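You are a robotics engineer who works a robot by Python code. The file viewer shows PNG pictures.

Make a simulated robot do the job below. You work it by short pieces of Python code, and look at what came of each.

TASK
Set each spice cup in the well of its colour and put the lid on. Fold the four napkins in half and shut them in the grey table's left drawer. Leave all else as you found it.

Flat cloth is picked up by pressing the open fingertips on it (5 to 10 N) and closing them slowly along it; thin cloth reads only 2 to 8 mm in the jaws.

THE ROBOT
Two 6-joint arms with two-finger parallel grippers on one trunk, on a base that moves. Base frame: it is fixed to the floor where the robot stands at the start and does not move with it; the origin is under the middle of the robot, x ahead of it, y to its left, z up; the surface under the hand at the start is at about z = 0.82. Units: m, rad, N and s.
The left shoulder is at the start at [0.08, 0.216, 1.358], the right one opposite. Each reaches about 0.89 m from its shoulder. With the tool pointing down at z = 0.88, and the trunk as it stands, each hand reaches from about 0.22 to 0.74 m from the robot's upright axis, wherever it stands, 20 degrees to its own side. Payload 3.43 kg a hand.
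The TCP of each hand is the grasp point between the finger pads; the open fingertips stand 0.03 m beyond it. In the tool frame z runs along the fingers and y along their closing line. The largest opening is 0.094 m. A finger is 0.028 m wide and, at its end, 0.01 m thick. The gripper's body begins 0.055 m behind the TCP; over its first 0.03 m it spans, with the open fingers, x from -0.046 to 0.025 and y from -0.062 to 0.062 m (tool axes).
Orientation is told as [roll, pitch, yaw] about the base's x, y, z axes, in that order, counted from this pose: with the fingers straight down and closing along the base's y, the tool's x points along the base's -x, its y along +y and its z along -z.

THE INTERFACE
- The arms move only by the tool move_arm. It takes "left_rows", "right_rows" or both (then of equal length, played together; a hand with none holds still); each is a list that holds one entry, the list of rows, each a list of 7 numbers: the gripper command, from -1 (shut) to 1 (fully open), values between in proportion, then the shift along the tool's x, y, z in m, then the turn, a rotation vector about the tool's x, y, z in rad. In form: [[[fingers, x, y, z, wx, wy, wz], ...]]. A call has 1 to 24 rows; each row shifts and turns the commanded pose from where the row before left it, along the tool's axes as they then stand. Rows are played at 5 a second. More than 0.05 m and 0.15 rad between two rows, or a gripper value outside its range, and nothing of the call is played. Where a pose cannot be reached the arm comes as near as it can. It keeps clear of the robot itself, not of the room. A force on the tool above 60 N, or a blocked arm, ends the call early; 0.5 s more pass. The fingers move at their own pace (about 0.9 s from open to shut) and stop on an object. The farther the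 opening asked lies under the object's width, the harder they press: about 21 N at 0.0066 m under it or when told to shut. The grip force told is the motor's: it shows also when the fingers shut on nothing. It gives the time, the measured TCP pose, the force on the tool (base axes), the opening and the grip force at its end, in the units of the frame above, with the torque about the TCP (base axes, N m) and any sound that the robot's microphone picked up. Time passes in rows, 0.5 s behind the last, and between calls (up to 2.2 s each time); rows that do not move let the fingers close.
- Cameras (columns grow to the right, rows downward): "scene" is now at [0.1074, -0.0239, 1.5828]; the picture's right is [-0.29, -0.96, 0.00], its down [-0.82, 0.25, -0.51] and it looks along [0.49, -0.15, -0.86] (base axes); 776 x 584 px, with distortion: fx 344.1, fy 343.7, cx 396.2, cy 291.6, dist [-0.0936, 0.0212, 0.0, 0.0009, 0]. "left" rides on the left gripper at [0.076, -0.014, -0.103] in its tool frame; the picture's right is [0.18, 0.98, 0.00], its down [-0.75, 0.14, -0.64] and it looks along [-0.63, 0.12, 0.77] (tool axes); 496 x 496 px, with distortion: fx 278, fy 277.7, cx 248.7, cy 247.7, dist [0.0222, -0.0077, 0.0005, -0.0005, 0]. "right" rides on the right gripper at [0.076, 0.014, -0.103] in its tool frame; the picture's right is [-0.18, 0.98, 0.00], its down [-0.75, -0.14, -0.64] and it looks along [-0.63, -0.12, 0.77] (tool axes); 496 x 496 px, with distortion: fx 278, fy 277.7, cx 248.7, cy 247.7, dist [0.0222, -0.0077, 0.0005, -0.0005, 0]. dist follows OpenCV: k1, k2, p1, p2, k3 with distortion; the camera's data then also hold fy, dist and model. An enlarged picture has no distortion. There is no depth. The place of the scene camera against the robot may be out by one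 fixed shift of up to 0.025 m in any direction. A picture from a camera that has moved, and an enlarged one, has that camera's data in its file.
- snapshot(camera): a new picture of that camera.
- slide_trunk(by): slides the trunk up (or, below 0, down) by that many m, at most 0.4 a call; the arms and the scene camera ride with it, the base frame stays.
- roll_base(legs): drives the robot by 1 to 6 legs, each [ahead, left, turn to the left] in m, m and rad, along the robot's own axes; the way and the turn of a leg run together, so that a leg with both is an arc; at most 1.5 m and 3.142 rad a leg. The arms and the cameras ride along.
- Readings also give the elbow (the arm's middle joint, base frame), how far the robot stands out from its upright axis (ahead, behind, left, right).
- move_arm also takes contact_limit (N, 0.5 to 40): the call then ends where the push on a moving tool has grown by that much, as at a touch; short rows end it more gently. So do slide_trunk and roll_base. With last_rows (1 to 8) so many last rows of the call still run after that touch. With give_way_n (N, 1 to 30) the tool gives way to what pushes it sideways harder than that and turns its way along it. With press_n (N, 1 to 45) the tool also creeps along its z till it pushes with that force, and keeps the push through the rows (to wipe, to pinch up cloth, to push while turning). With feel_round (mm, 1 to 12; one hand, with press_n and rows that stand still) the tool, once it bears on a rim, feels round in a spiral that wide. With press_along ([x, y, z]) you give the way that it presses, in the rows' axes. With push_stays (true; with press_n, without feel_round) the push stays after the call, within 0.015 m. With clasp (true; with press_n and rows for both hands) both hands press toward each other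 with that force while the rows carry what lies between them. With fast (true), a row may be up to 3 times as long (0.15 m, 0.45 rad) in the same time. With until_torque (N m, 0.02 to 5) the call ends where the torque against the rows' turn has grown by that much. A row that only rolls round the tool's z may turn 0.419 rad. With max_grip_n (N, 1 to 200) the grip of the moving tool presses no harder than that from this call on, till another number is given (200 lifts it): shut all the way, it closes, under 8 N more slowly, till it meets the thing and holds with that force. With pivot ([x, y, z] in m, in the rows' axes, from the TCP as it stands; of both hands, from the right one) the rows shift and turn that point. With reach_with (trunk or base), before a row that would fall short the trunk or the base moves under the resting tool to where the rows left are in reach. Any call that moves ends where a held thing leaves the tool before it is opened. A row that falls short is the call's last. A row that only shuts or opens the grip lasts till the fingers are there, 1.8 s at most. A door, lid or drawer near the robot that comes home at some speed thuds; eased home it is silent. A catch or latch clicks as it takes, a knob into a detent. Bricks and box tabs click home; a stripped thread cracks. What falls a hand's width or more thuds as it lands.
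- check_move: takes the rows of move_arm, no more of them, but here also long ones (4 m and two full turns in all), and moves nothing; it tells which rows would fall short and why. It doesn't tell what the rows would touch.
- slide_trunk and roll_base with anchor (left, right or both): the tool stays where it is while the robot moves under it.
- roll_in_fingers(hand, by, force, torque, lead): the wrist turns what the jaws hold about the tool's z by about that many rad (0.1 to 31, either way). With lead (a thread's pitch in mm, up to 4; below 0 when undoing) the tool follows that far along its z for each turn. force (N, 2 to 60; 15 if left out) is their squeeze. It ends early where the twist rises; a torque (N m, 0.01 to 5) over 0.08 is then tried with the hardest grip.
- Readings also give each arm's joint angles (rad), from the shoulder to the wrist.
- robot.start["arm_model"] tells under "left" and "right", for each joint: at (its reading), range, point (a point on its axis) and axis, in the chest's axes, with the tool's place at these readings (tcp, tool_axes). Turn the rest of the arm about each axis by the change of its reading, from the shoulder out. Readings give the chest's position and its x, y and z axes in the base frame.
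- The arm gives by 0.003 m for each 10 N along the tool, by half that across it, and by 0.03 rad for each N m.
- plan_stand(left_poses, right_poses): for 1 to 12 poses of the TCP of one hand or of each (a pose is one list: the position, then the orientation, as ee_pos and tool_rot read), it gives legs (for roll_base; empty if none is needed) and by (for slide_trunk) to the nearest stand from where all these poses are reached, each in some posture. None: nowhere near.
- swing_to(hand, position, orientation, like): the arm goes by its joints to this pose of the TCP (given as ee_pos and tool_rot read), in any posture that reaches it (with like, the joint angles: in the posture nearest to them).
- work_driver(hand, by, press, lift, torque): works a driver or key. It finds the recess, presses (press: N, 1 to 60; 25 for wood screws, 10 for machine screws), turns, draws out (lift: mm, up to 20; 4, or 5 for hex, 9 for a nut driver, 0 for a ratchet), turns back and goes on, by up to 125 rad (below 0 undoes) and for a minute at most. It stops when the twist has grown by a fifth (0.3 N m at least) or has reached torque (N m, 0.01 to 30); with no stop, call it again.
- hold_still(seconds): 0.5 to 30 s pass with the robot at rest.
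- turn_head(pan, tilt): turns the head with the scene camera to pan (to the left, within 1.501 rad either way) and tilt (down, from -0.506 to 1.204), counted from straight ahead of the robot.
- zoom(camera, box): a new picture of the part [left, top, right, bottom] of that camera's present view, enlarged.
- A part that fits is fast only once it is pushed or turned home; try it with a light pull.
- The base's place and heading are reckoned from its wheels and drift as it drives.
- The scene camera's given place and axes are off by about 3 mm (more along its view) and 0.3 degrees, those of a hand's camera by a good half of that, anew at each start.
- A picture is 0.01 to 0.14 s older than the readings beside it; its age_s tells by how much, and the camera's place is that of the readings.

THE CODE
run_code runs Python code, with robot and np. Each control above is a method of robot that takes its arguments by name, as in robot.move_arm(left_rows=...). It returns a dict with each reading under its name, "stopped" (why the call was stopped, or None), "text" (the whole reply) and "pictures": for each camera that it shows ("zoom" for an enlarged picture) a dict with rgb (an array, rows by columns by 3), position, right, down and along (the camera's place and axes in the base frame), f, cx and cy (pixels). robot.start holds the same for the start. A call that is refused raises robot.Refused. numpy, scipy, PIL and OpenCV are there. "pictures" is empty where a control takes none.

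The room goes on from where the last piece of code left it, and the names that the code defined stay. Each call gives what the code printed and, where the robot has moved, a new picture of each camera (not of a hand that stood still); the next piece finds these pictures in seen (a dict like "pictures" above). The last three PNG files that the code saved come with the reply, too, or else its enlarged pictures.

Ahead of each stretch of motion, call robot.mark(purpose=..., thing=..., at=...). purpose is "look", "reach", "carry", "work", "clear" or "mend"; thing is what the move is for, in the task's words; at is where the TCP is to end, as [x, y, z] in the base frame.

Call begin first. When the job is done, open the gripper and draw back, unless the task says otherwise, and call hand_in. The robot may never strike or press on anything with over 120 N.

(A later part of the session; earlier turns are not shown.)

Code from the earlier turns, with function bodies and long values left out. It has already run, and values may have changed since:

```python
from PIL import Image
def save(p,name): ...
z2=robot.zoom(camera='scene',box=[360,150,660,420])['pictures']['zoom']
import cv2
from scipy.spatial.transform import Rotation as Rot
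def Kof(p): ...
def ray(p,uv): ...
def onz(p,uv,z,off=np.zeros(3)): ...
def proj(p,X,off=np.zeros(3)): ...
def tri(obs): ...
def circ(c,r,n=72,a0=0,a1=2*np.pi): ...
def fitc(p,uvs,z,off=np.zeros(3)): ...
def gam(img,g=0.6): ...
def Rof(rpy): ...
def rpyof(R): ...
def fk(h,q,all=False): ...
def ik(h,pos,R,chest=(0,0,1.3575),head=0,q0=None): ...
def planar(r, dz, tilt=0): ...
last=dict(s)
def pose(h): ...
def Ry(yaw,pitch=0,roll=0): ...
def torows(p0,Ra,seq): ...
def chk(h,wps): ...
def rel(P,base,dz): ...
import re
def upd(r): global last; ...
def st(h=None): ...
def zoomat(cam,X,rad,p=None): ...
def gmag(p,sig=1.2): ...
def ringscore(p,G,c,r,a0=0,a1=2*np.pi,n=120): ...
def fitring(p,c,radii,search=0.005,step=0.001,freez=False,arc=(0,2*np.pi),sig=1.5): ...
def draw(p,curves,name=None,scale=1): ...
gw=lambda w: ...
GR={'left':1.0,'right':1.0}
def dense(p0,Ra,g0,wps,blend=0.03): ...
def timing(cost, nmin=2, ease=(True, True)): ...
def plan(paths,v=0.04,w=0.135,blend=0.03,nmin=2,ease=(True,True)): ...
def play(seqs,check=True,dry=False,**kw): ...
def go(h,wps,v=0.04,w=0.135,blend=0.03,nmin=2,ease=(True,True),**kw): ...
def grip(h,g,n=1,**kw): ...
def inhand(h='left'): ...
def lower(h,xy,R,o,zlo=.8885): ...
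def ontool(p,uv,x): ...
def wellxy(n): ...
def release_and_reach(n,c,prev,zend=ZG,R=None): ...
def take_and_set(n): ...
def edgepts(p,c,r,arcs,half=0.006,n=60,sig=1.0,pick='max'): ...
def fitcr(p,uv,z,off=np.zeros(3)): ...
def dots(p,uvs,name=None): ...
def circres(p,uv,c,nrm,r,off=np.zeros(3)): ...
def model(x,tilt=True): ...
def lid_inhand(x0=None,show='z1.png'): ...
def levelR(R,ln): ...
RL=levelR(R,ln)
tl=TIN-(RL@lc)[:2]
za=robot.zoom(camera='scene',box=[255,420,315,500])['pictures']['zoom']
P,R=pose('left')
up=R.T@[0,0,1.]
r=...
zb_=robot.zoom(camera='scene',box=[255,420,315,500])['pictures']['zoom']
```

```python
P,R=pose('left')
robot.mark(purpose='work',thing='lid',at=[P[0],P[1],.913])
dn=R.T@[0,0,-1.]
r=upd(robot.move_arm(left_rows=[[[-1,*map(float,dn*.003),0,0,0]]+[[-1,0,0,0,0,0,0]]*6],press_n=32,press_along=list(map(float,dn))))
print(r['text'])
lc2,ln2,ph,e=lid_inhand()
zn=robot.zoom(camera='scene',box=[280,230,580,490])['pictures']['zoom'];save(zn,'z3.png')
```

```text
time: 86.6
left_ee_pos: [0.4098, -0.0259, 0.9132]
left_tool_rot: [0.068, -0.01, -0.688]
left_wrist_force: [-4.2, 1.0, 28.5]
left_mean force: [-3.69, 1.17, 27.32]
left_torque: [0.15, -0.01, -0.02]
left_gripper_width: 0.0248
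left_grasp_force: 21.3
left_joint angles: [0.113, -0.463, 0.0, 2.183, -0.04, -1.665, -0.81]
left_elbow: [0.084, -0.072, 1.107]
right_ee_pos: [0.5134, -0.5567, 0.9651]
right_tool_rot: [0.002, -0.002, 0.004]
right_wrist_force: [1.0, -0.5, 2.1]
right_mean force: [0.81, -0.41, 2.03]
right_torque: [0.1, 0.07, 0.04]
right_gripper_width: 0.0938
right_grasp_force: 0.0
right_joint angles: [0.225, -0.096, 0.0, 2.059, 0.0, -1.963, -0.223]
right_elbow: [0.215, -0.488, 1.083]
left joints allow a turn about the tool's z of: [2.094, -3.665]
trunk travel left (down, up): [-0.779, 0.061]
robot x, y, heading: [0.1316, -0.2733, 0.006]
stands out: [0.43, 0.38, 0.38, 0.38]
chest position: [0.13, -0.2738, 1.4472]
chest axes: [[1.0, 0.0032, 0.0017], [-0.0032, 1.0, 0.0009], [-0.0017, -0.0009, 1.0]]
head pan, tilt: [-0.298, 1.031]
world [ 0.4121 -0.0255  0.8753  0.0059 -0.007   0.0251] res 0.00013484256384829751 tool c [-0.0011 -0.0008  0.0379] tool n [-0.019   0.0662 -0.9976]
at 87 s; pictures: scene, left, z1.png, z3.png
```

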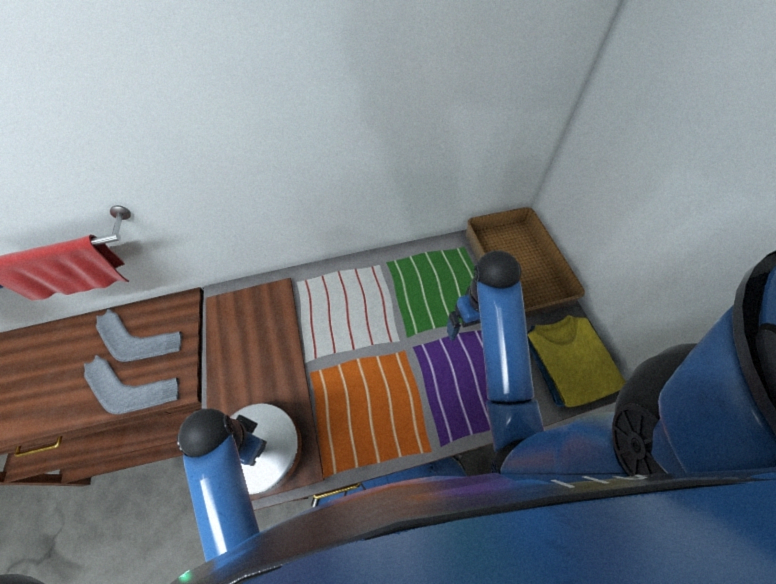

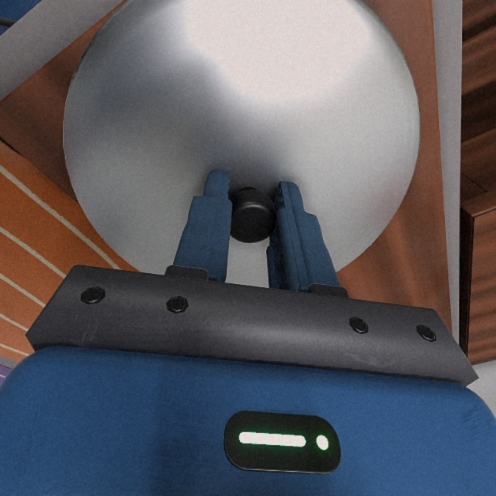

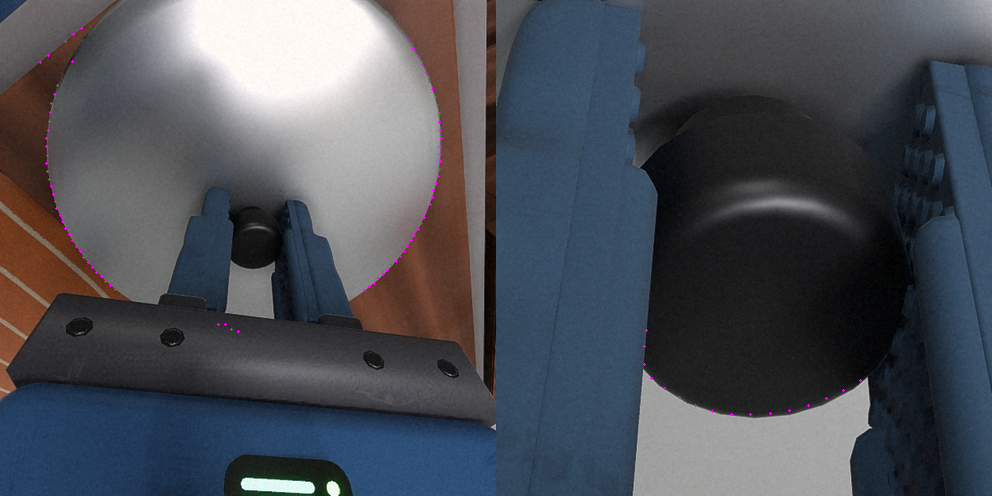

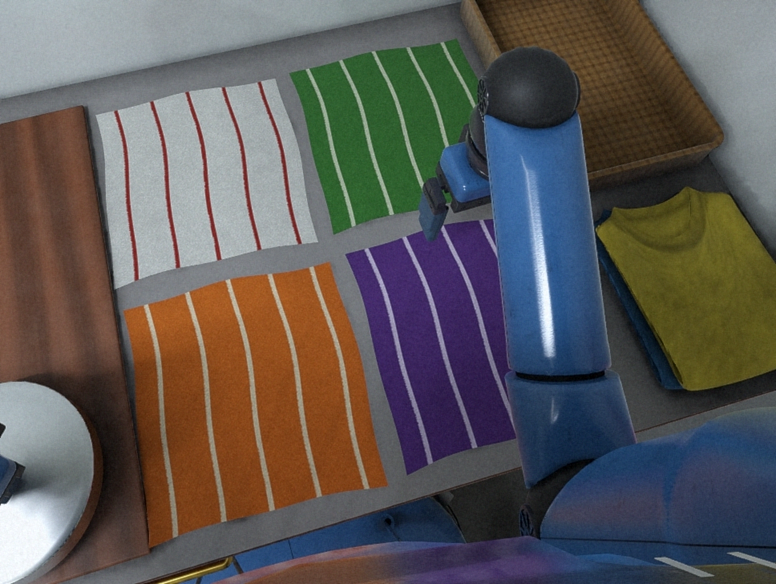

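```python
OFF=np.array([.003,.004,-.009])
ZTAB=.82
def segment(p,kind):
    im=cv2.GaussianBlur(p['rgb'],(0,0),1.0);hsv=cv2.cvtColor(im,cv2.COLOR_RGB2HSV).astype(int);h,s_,v=hsv[...,0],hsv[...,1],hsv[...,2]
    m={'orange':(h>=8)&(h<=18)&(s_>170)&(v>95),'green':(h>45)&(h<80)&(s_>100),'purple':(h>122)&(h<145)&(s_>100)}[kind]
    return m
def topdown(p,z,off=np.zeros(3),xr=(.25,.9),yr=(.0,-.8),res=.001,grid=.05):
    xs=np.arange(xr[1],xr[0],-res);ys=np.arange(yr[0],yr[1],-res)
    X,Y=np.meshgrid(xs,ys,indexing='ij');Pts=np.c_[X.ravel(),Y.ravel(),np.full(X.size,z)]
    c=(Pts-(np.array(p['position'])+off))@np.array([p['right'],p['down'],p['along']]).T
    x=c[:,0]/c[:,2];y=c[:,1]/c[:,2]
    d=p.get('dist');bad=(c[:,2]<=.01)|(x*x+y*y>2.5)
    if d is not None:
        r2=x*x+y*y;k=1+d[0]*r2+d[1]*r2*r2
        x,y=x*k+2*d[2]*x*y+d[3]*(r2+2*x*x),y*k+d[2]*(r2+2*y*y)+2*d[3]*x*y
    u=p['f']*x+p['cx'];v=p.get('fy',p['f'])*y+p['cy'];u[bad]=-9
    im=cv2.remap(p['rgb'],u.reshape(X.shape).astype(np.float32),v.reshape(X.shape).astype(np.float32),cv2.INTER_LINEAR)
    im=np.ascontiguousarray(im)
    if grid:
        ov=im.copy()
        for gx in np.arange(np.ceil(xr[0]/grid)*grid,xr[1],grid):
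            i=int(round((xr[1]-gx)/res));cv2.line(ov,(0,i),(im.shape[1],i),(0,255,255),1);cv2.putText(im,'%.2f'%gx,(2,i-2),0,.38,(255,255,0),1);cv2.putText(ov,'%.2f'%gx,(2,i-2),0,.38,(255,255,0),1)
        for gy in np.arange(np.ceil(yr[1]/grid)*grid,yr[0],grid):
            j=int(round((yr[0]-gy)/res));cv2.line(ov,(j,0),(j,im.shape[0]),(0,255,255),1);cv2.putText(im,'%.2f'%gy,(j+2,10),0,.35,(255,255,0),1);cv2.putText(ov,'%.2f'%gy,(j+2,10),0,.35,(255,255,0),1)
        im=cv2.addWeighted(im,.7,ov,.3,0)
    return im
Image.fromarray(topdown(zn,ZTAB,OFF,xr=(.25,.92),yr=(-.08,-.8),res=.0007)).save('z1.png')
Image.fromarray(topdown(z2,ZTAB,OFF,xr=(.25,.92),yr=(-.08,-.8),res=.0007)).save('z2.png')
pr=robot.snapshot(camera='right')['pictures']['right']
Image.fromarray(topdown(pr,ZTAB,xr=(.25,.92),yr=(-.08,-.8),res=.0007)).save('z3.png')
```

```text
at 87 s; pictures: z1.png, z2.png, z3.png
```

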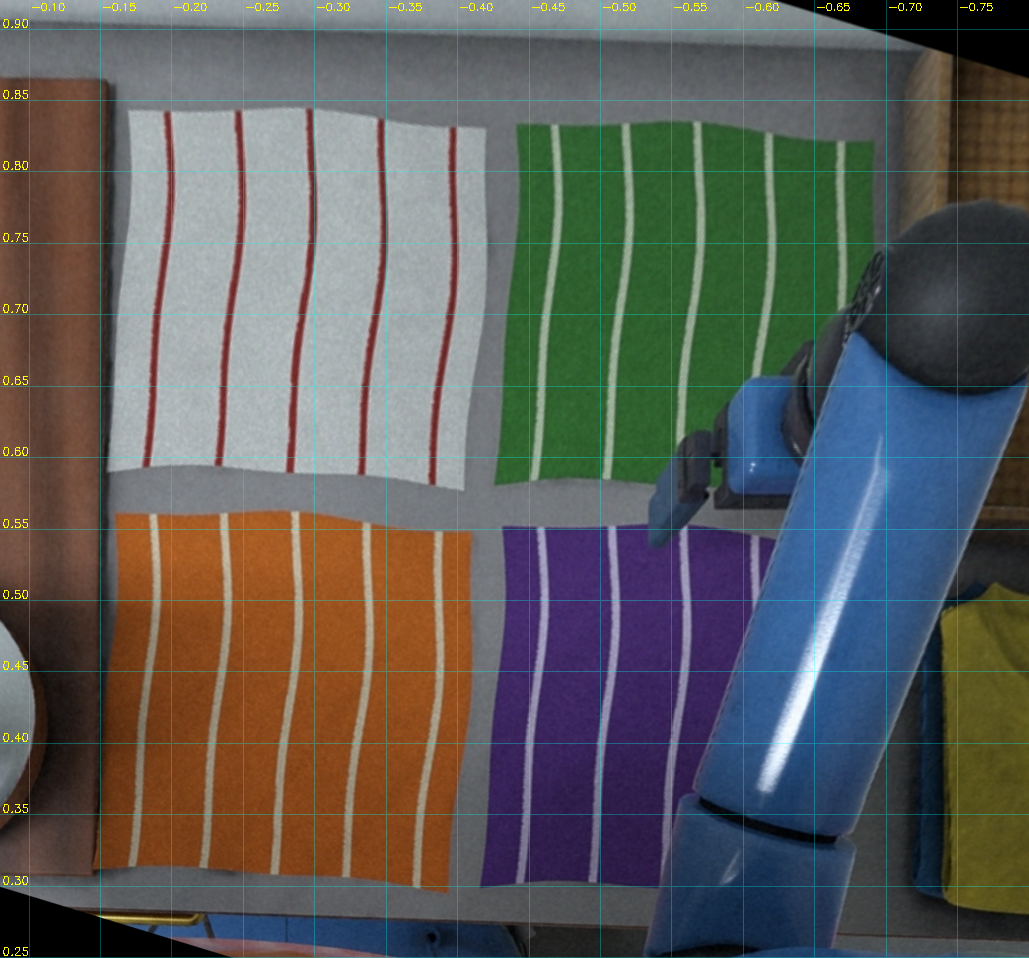

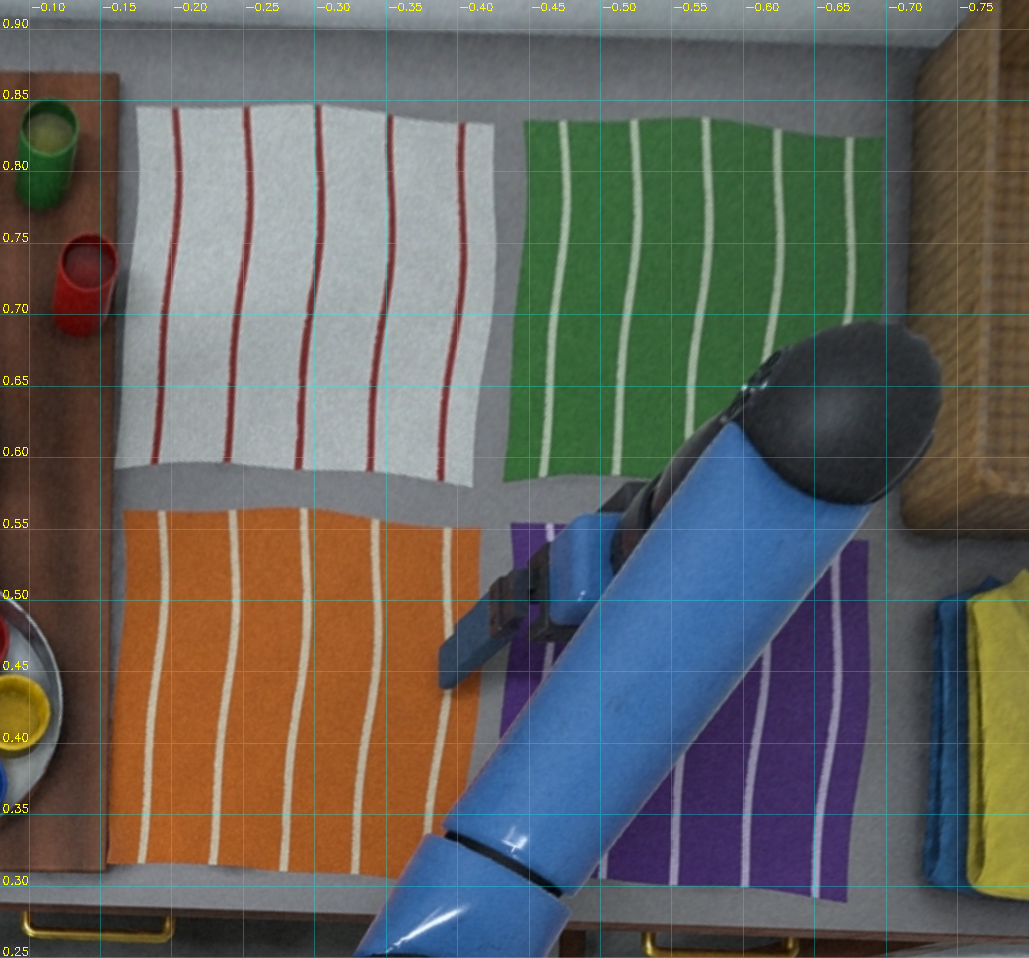

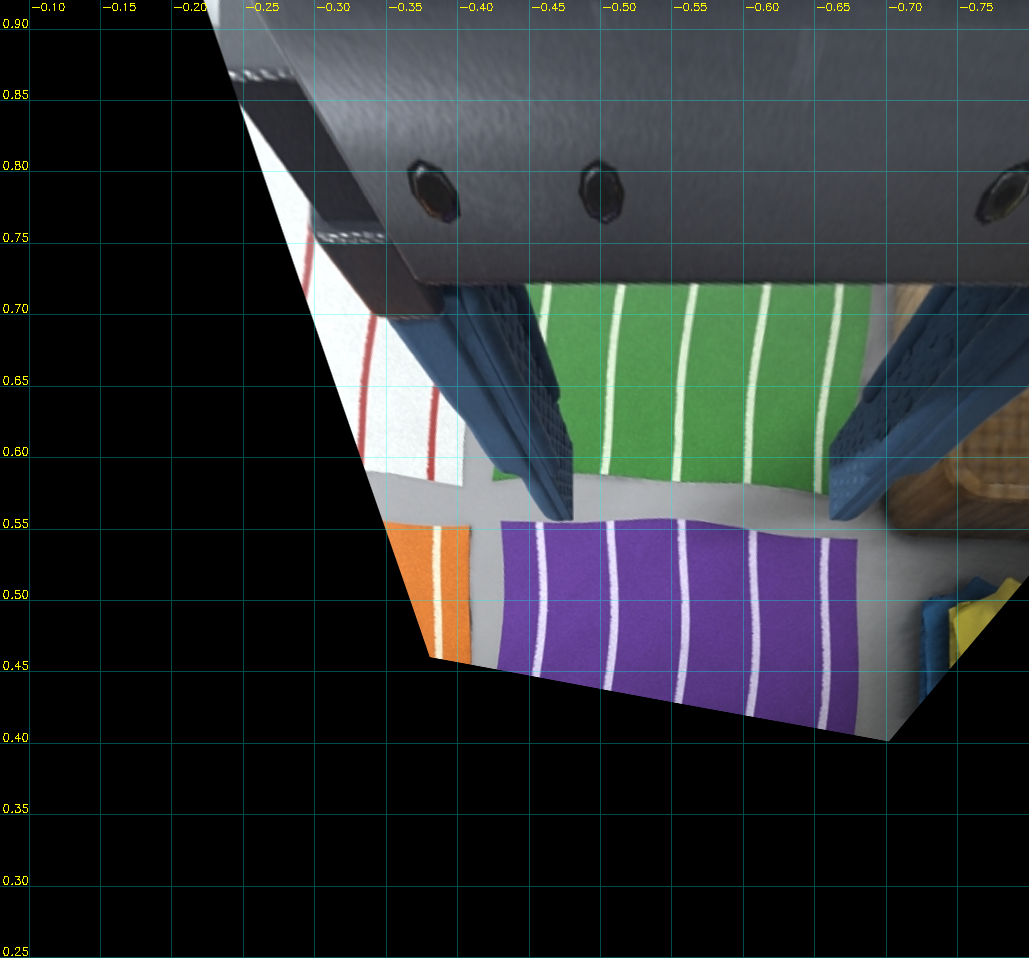

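```python
def Rn(h,tilt=0.,yaw=-.05):
    R=Rof([0,0,(-np.pi/2 if h=='left' else np.pi/2)])
    return Rot.from_euler('z',yaw).as_matrix()@Rot.from_euler('y',-tilt).as_matrix()@R
def tip2(xc,yc,z,tilt,half=.09,yaw=-.05,g=None):
    out={}
    for h,sg in(('left',1),('right',-1)):
        R=Rn(h,tilt,yaw);tip=np.array([xc-sg*half*np.sin(yaw),yc+sg*half*np.cos(yaw),z])
        out[h]=(tip-R@[0,0,.03],R,g)
    return out
def both(lst): return {h:[w[h] for w in lst] for h in('left','right')}
def chk2(lst,shift=np.zeros(3)):
    rows={h+'_rows':[torows(*pose(h),[(w[h][0]-shift,w[h][1],0) for w in lst])] for h in('left','right')}
    return robot.check_move(**rows)['text']
yc=-.282
mid={'left':(np.array([.42,-.1,.95]),Ry(-1.1),None),'right':(np.array([.47,-.46,.94]),Ry(.8),None)}
for tl_,xe in((.35,.38),(.25,.37),(.2,.36),(.1,.35),(0,.35)):
    lst=[mid,tip2(.434,yc,.86,0),tip2(.434,yc,.82,0),tip2(.45,yc,.89,.1),tip2(.50,yc,.94,.3),tip2(.45,yc,.915,.3),tip2(xe+.035,yc,.87,tl_),tip2(xe,yc,.83,tl_),tip2(xe-.015,yc,.88,tl_)]
    print(tl_,xe,chk2(lst)[:300])
lst=[mid,tip2(.60,-.29,.88,0),tip2(.713,-.293,.85,0),tip2(.713,-.293,.82,0),tip2(.70,-.293,.89,.1),tip2(.68,-.293,.94,.3),tip2(.6,-.29,.91,.4),tip2(.53,-.29,.83,.4)]
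print(chk2(lst)[:400])
```

```text
0.35 0.38 every row is in reach
0.25 0.37 every row is in reach
0.2 0.36 every row is in reach
0.1 0.35 every row is in reach
0 0.35 every row is in reach
every row is in reach
at 87 s; pictures: scene
```

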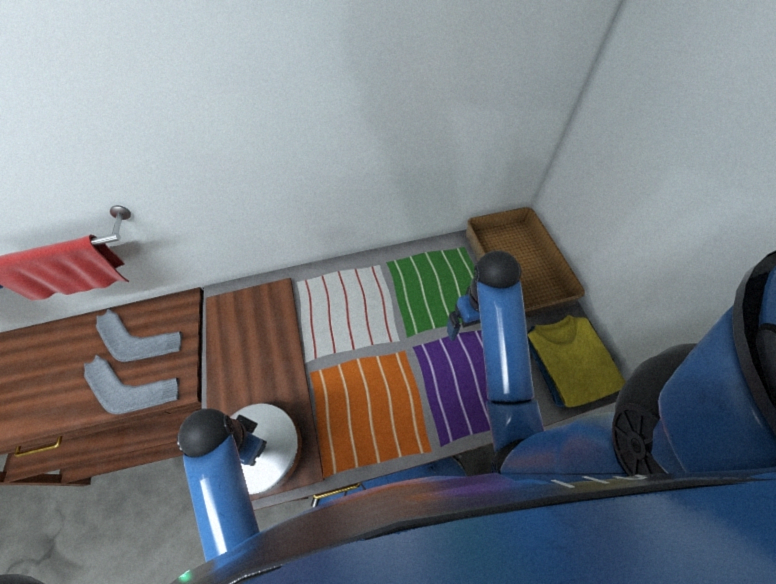

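```python
P,R=pose('left')
robot.mark(purpose='clear',thing='lid',at=[P[0],P[1],.945])
up=R.T@[0,0,1.]
r=upd(robot.move_arm(left_rows=[[[-1,*map(float,up*.0105),0,0,0],[gw(.046),0,0,0,0,0,0]]]));GR['left']=gw(.046)
st('left')
P,R=pose('left')
G45=gw(.045)
robot.mark(purpose='reach',thing='orange napkin',at=[.434,-.282,.85])
T=tip2(.4335,-.282,.845,0,g=G45)
Pr,Rr=pose('right')
paths={'left':[((P[0],P[1],.945),R,G45),((.425,-.15,.943),Ry(-1.25),G45),T['left']],
       'right':[((.505,-.53,.96),Ry(.25),.8),((.45,-.41,.925),Ry(1.15),.1),T['right']]}
play(plan(paths,blend=.02))
st()
ims=[]
for h in('left','right'):
    p=robot.snapshot(camera=h)['pictures'][h];ims.append(topdown(p,ZTAB,xr=(.27,.6),yr=(-.08,-.48),res=.0006))
Image.fromarray(np.hstack(ims)).save('z1.png')
save(robot.zoom(camera='scene',box=[195,380,315,500])['pictures']['zoom'],'z2.png')
```

```text
left pos [0.4113, -0.0249, 0.9141] rot [0.07, -0.01, -0.689] F [0.8, 1.7, 6.5] w 0.0449 gf 0.0
t 87.5 chest [0.1326, -0.272, 1.4472] base [0.1317, -0.2732, 0.006] stopped None
  > left joints allow a turn about the tool's z of: [1.92, -4.014]
  > right joints allow a turn about the tool's z of: [4.014, -1.92]
left pos [0.4358, -0.1937, 0.8727] rot [-0.002, 0.0, -1.623] F [-1.6, -0.6, 0.2] w 0.0459 gf 0.1
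right pos [0.4282, -0.3721, 0.8748] rot [-0.002, 0.002, 1.524] F [0.8, 1.3, 0.6] w 0.0439 gf 0.2
t 91.0 chest [0.1322, -0.2726, 1.4472] base [0.1316, -0.2733, 0.006] stopped None
at 91 s; pictures: scene, right, left, z1.png, z2.png
```

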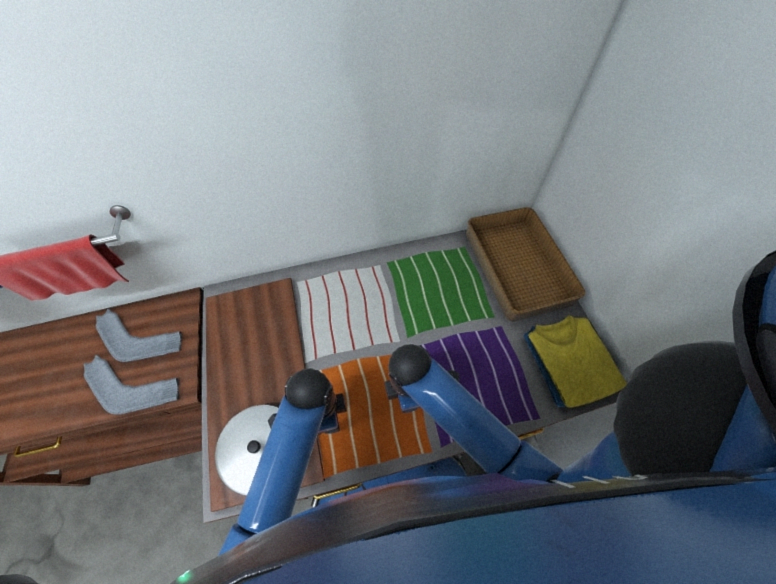

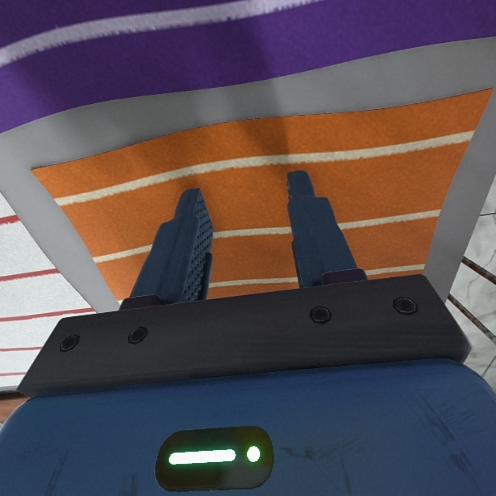

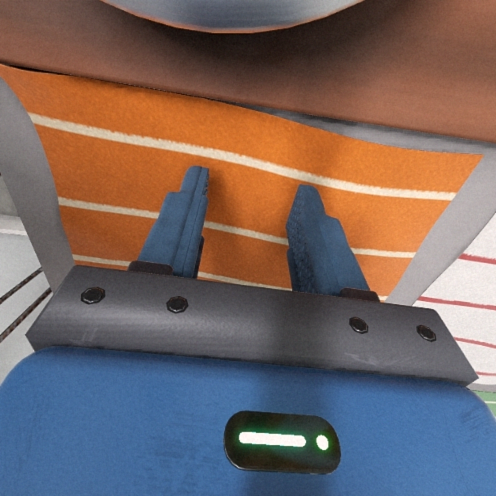

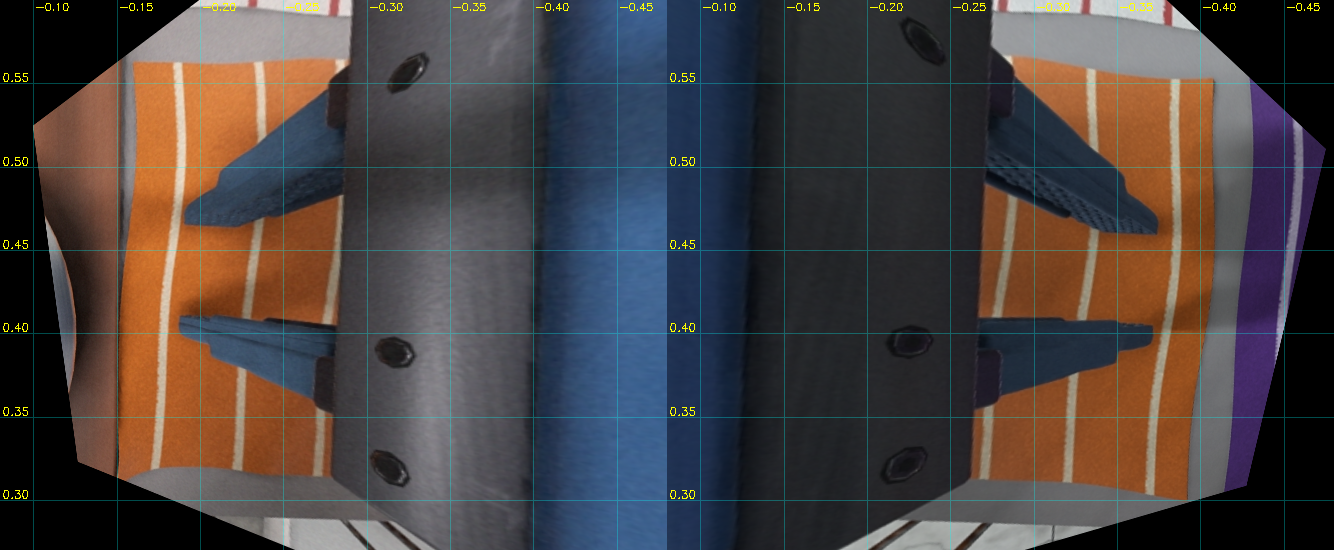

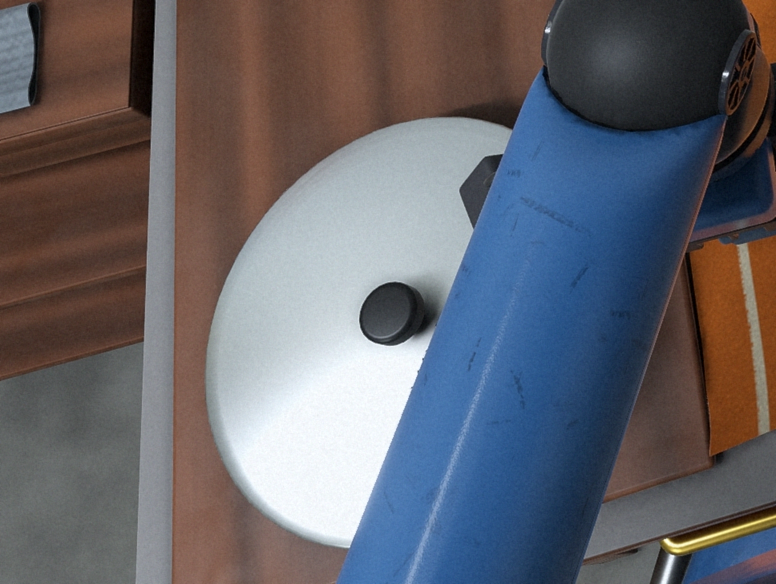

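```python
def two(Lp,Rp,z,tilt=0,yaw=-.05,g=None):
    out={}
    for h,q in(('left',Lp),('right',Rp)):
        R=Rn(h,tilt,yaw);out[h]=(np.array([q[0],q[1],z])-R@[0,0,.03],R,g)
    return out
def rows2(gs,**kw):
    r=upd(robot.move_arm(left_rows=[[[g,0,0,0,0,0,0] for g in gs]],right_rows=[[[g,0,0,0,0,0,0] for g in gs]],**kw))
    GR['left']=GR['right']=gs[-1]
    for ln in r['text'].split('\n'):
        if not re.match(r'(time|left_|right_|trunk travel|robot x|stands out|chest|head pan|left joints|right joints)',ln): print('  >',ln)
    return r
LP,RP=np.array([.44,-.192]),np.array([.4285,-.372])
play(plan(both([two(LP,RP,.828)]),v=.02))
st()
robot.mark(purpose='work',thing='orange napkin',at=[.434,-.282,.85])
r=rows2([G45]*5,press_n=7);st()
print(last.get('left_mean force'),last.get('right_mean force'))
```

```text
> left joints allow a turn about the tool's z of: [1.92, -4.014]
  > right joints allow a turn about the tool's z of: [4.014, -1.92]
left pos [0.4406, -0.192, 0.858] rot [-0.003, -0.002, -1.621] F [-1.0, 0.0, 0.2] w 0.0459 gf 0.2
right pos [0.429, -0.3725, 0.8581] rot [0.0, 0.002, 1.524] F [0.7, 0.6, 2.4] w 0.0439 gf 0.2
t 91.9 chest [0.1325, -0.2726, 1.4472] base [0.1316, -0.2733, 0.006] stopped None
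left pos [0.4399, -0.1919, 0.8516] rot [0.0, 0.002, -1.621] F [-1.3, 2.1, 6.5] w 0.0456 gf 0.1
right pos [0.4283, -0.3719, 0.8511] rot [0.0, 0.002, 1.524] F [-0.8, 1.2, 3.8] w 0.0439 gf 0.4
t 93.2 chest [0.1313, -0.2726, 1.4473] base [0.1316, -0.2733, 0.006] stopped None
[-0.93, 0.83, 3.3] [-0.18, 0.45, 0.83]
at 93 s; pictures: scene, right, left
```

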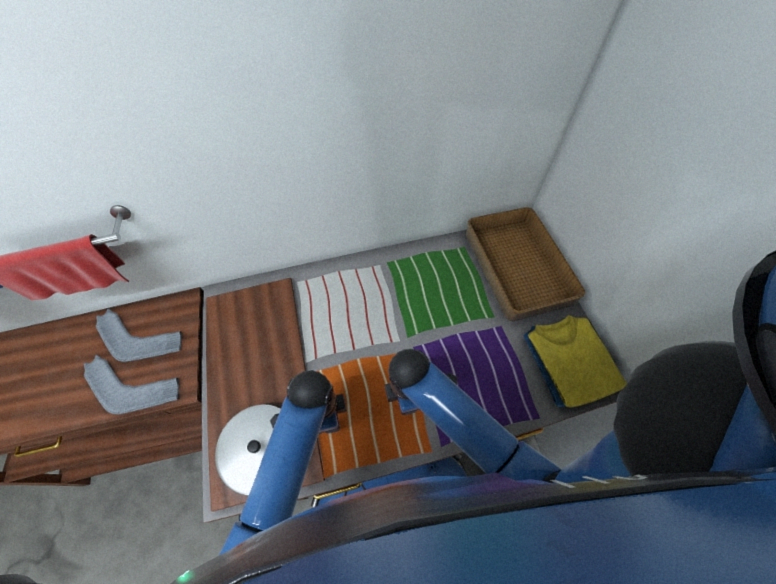

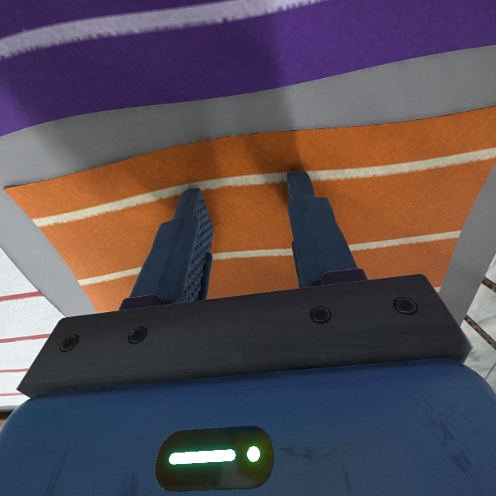

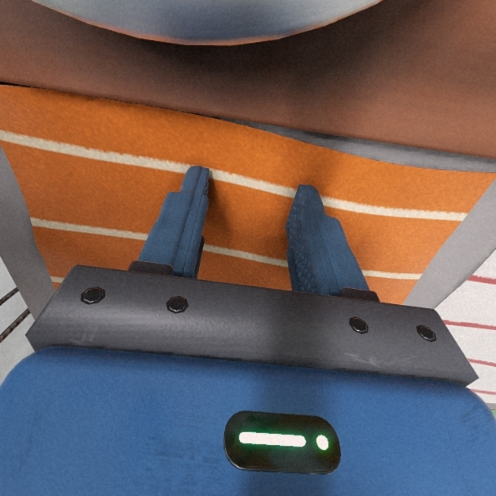

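```python
gs=[G45]*2+list(np.linspace(G45,-1,8)[1:])+[-1]
r=rows2([float(g) for g in gs],press_n=7);st()
ims=[robot.zoom(camera=h,box=[150,110,350,310])['pictures']['zoom']['rgb'] for h in('left','right')]
Image.fromarray(np.hstack(ims)).save('z1.png')
```

```text
left pos [0.4403, -0.1926, 0.8516] rot [0.002, 0.0, -1.621] F [-1.1, -2.7, 7.7] w 0.002 gf 20.2
right pos [0.4291, -0.3714, 0.8512] rot [-0.003, -0.005, 1.517] F [-2.0, 3.8, 6.1] w 0.002 gf 21.1
t 97.2 chest [0.1313, -0.2727, 1.4472] base [0.1316, -0.2733, 0.006] stopped None
at 97 s; pictures: scene, right, left, z1.png
```

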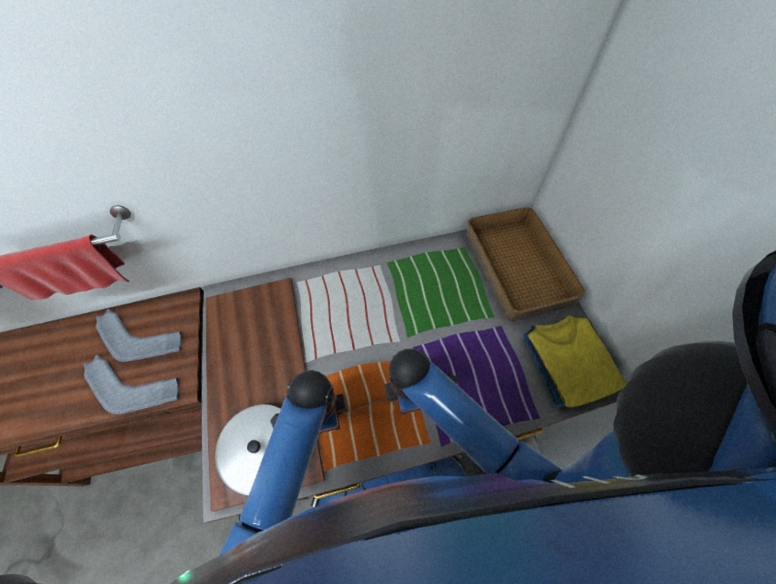

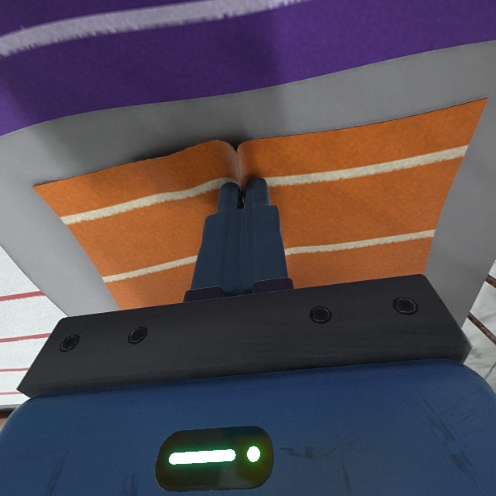

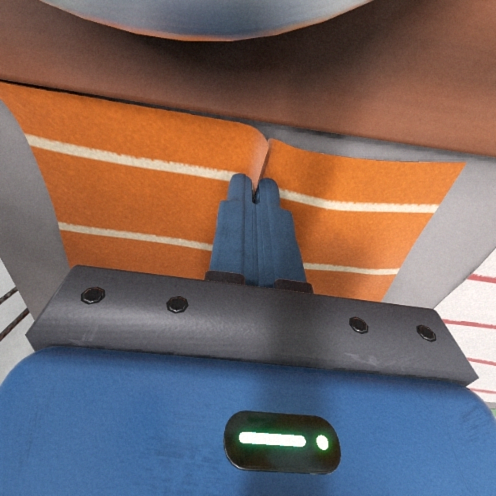

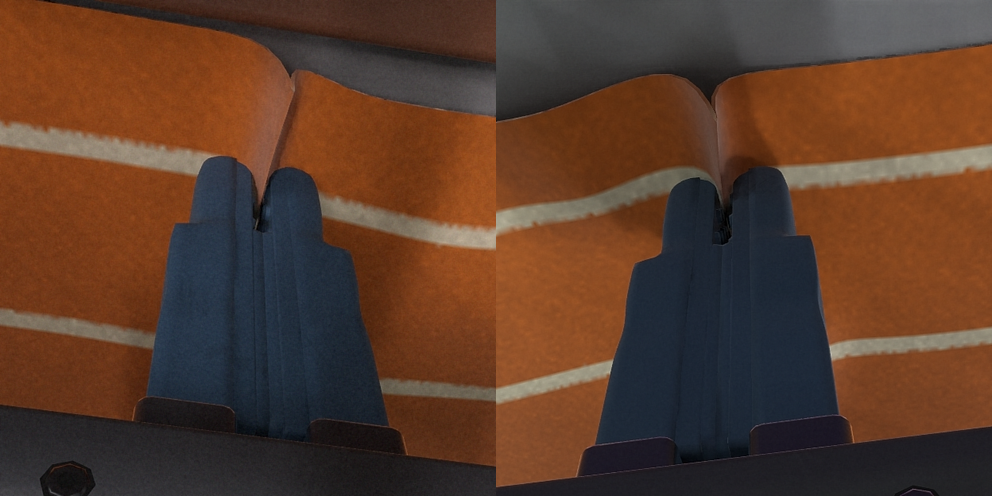

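```python
def shifted(dx,z,tilt,dy=0,g=None,yaw=-.05): return two(LP+[dx,dy],RP+[dx,dy],z,tilt,yaw,g)
robot.mark(purpose='work',thing='orange napkin',at=[.49,-.285,.965])
play(plan(both([shifted(.005,.875,.08,-.002),shifted(.03,.925,.25,-.005),shifted(.065,.935,.32,-.008)]),v=.025,blend=.03));st()
save(robot.zoom(camera='scene',box=[280,320,460,490])['pictures']['zoom'],'z1.png')
```

```text
> left joints allow a turn about the tool's z of: [1.92, -4.014]
  > right joints allow a turn about the tool's z of: [4.014, -1.92]
left pos [0.4954, -0.1986, 0.9605] rot [0.318, 0.002, -1.625] F [-1.4, -2.3, -0.4] w 0.002 gf 20.1
right pos [0.4842, -0.38, 0.9611] rot [-0.311, 0.0, 1.52] F [-1.0, 2.1, 0.2] w 0.002 gf 21.0
t 99.4 chest [0.132, -0.2726, 1.4472] base [0.1316, -0.2733, 0.006] stopped None
at 100 s; pictures: scene, right, left, z1.png
```

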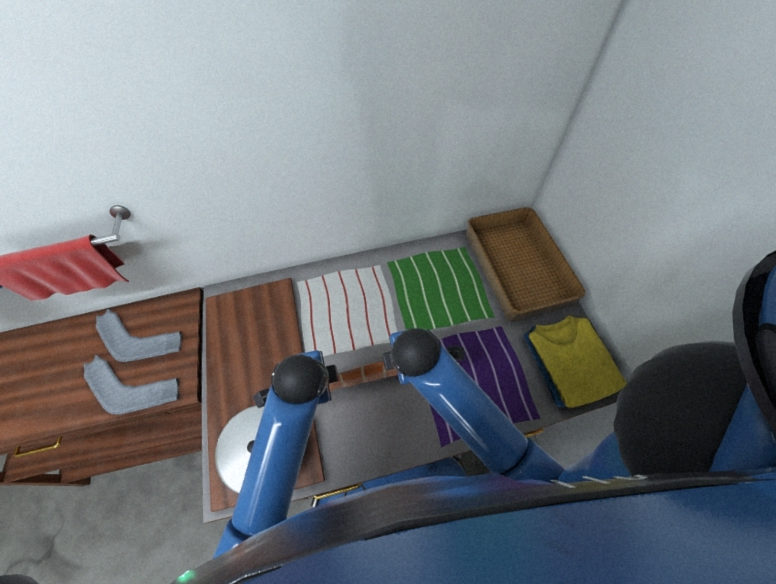

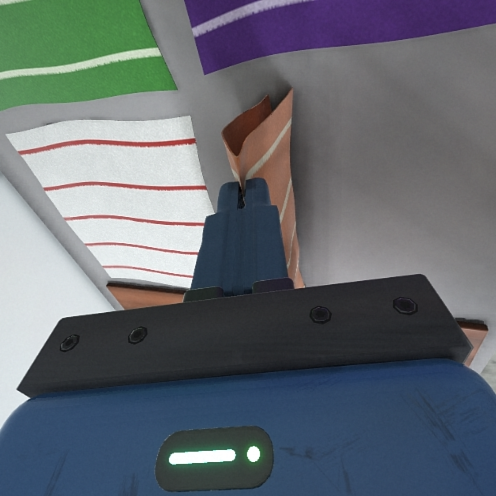

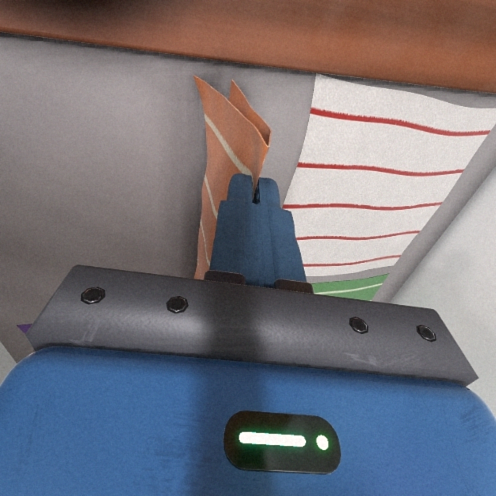

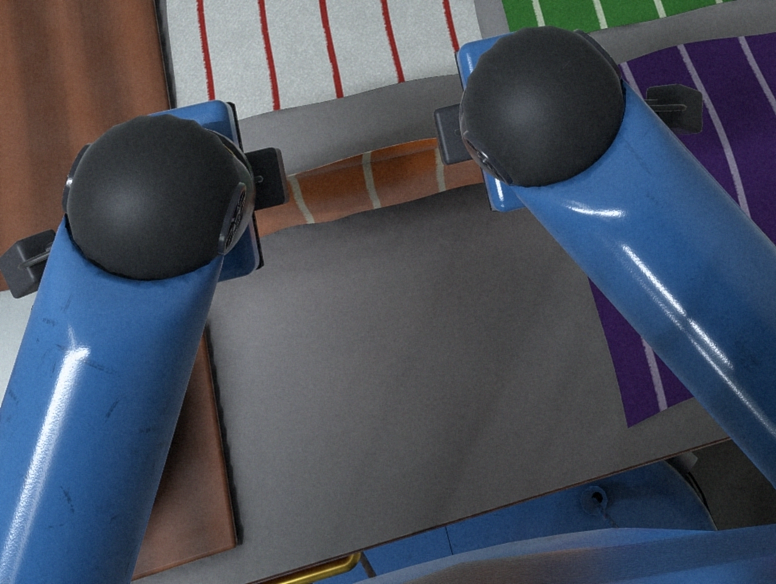

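```python
robot.mark(purpose='work',thing='orange napkin',at=[.36,-.286,.86])
play(plan(both([shifted(.035,.912,.32,-.007),shifted(-.02,.868,.3,-.005),shifted(-.068,.831,.25,-.003)]),v=.022,blend=.03));st()
ims=[]
for h in('left','right'):
    p=robot.snapshot(camera=h)['pictures'][h];ims.append(topdown(p,ZTAB,xr=(.27,.6),yr=(-.08,-.48),res=.0006))
Image.fromarray(np.hstack(ims)).save('z1.png')
```

```text
> left joints allow a turn about the tool's z of: [2.269, -3.665]
  > right joints allow a turn about the tool's z of: [1.047, -2.443]
left pos [0.3645, -0.1949, 0.8606] rot [0.248, -0.007, -1.613] F [-1.0, -2.7, -1.1] w 0.002 gf 20.3
right pos [0.3539, -0.3752, 0.8601] rot [-0.258, -0.002, 1.524] F [1.0, 2.2, 1.6] w 0.002 gf 20.6
t 102.5 chest [0.1323, -0.2725, 1.4472] base [0.1317, -0.2733, 0.006] stopped None
at 103 s; pictures: scene, right, left, z1.png
```

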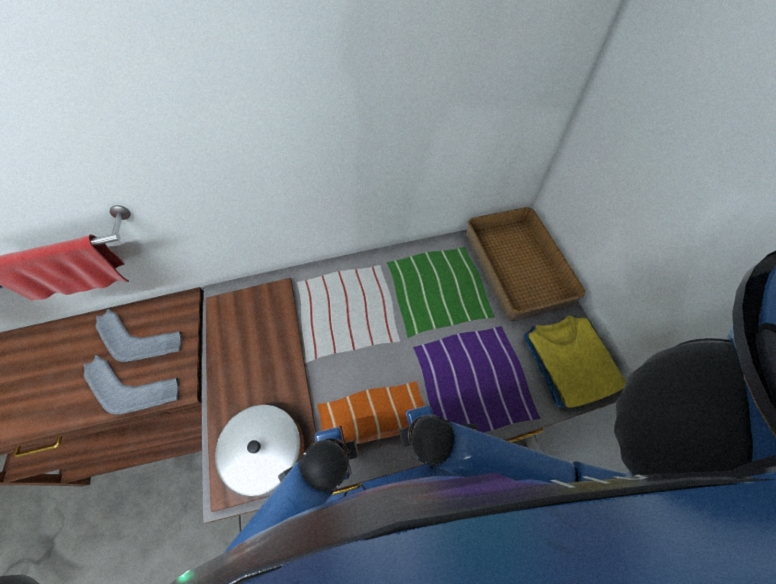

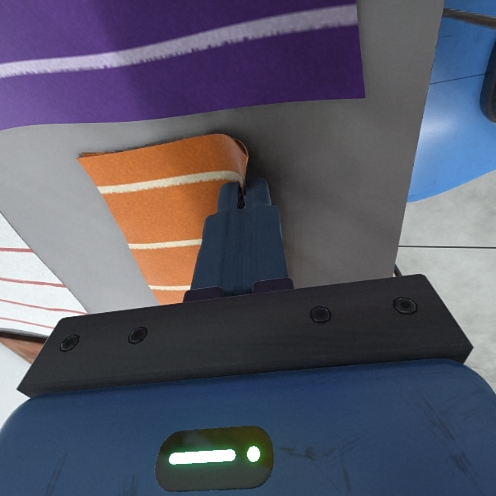

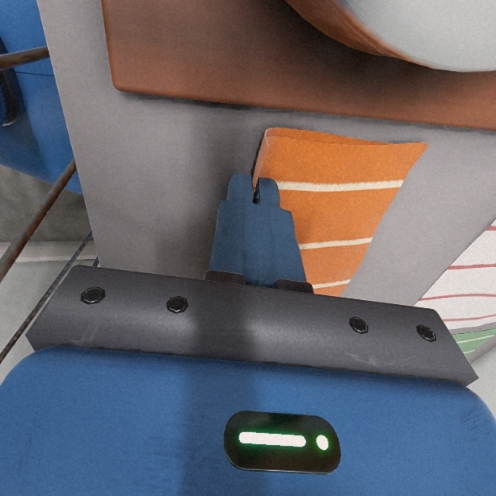

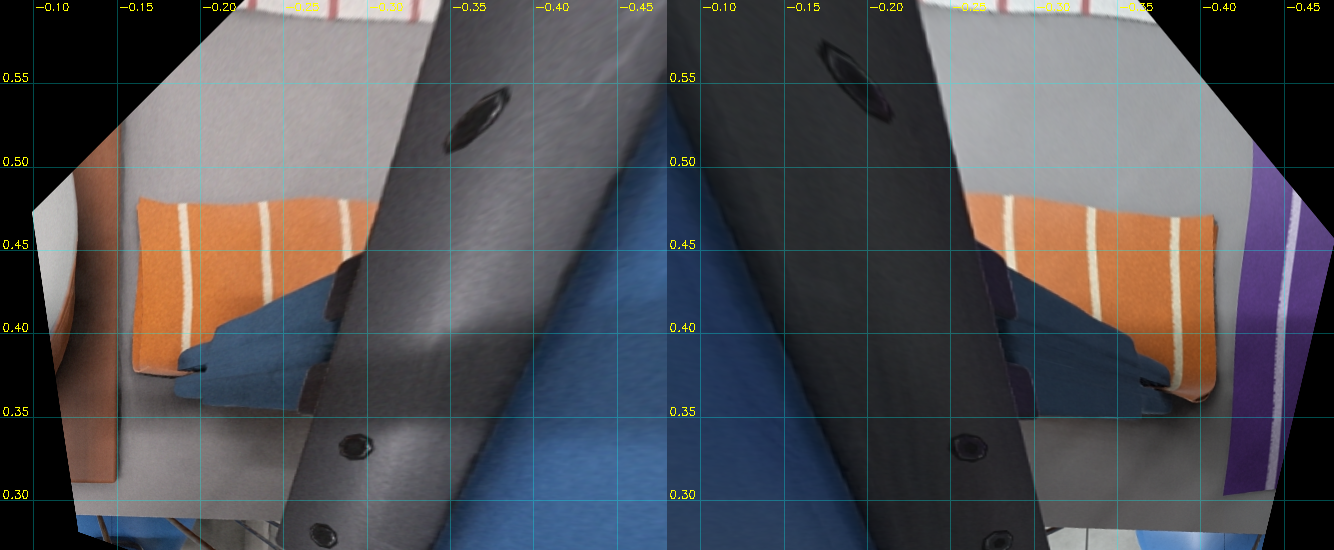

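```python
robot.mark(purpose='clear',thing='orange napkin',at=[.36,-.286,.9])
rows2([gw(.04)])
a=shifted(-.072,.868,.25,-.003,g=gw(.042))
LP,RP=np.array([.719,-.203]),np.array([.709,-.383])
robot.mark(purpose='reach',thing='white napkin',at=[.714,-.293,.85])
play(plan(both([a,two(LP-[.06,0],RP-[.06,0],.87,.05,g=G45),two(LP,RP,.84,g=G45)]),v=.04,blend=.025));st()
def handviews(xr,yr,res=.0006,z=ZTAB,name='z1.png'):
    ims=[]
    for h in('left','right'):
        p=robot.snapshot(camera=h)['pictures'][h];ims.append(topdown(p,z,xr=xr,yr=yr,res=res))
    Image.fromarray(np.hstack(ims)).save(name)
handviews((.55,.88),(-.1,-.5))
zn=robot.zoom(camera='scene',box=[290,350,450,490])['pictures']['zoom'];save(zn,'z2.png')
```

```text
> left joints allow a turn about the tool's z of: [1.571, -4.189]
  > right joints allow a turn about the tool's z of: [4.189, -1.571]
left pos [0.7194, -0.2042, 0.8703] rot [-0.002, 0.005, -1.62] F [-1.8, -0.9, 0.8] w 0.0459 gf 0.0
right pos [0.7094, -0.3833, 0.8691] rot [0.004, -0.003, 1.522] F [-0.9, 1.3, 0.9] w 0.0462 gf 0.1
t 106.4 chest [0.1325, -0.2725, 1.4472] base [0.1316, -0.2733, 0.006] stopped None
at 106 s; pictures: scene, right, left, z1.png, z2.png
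```

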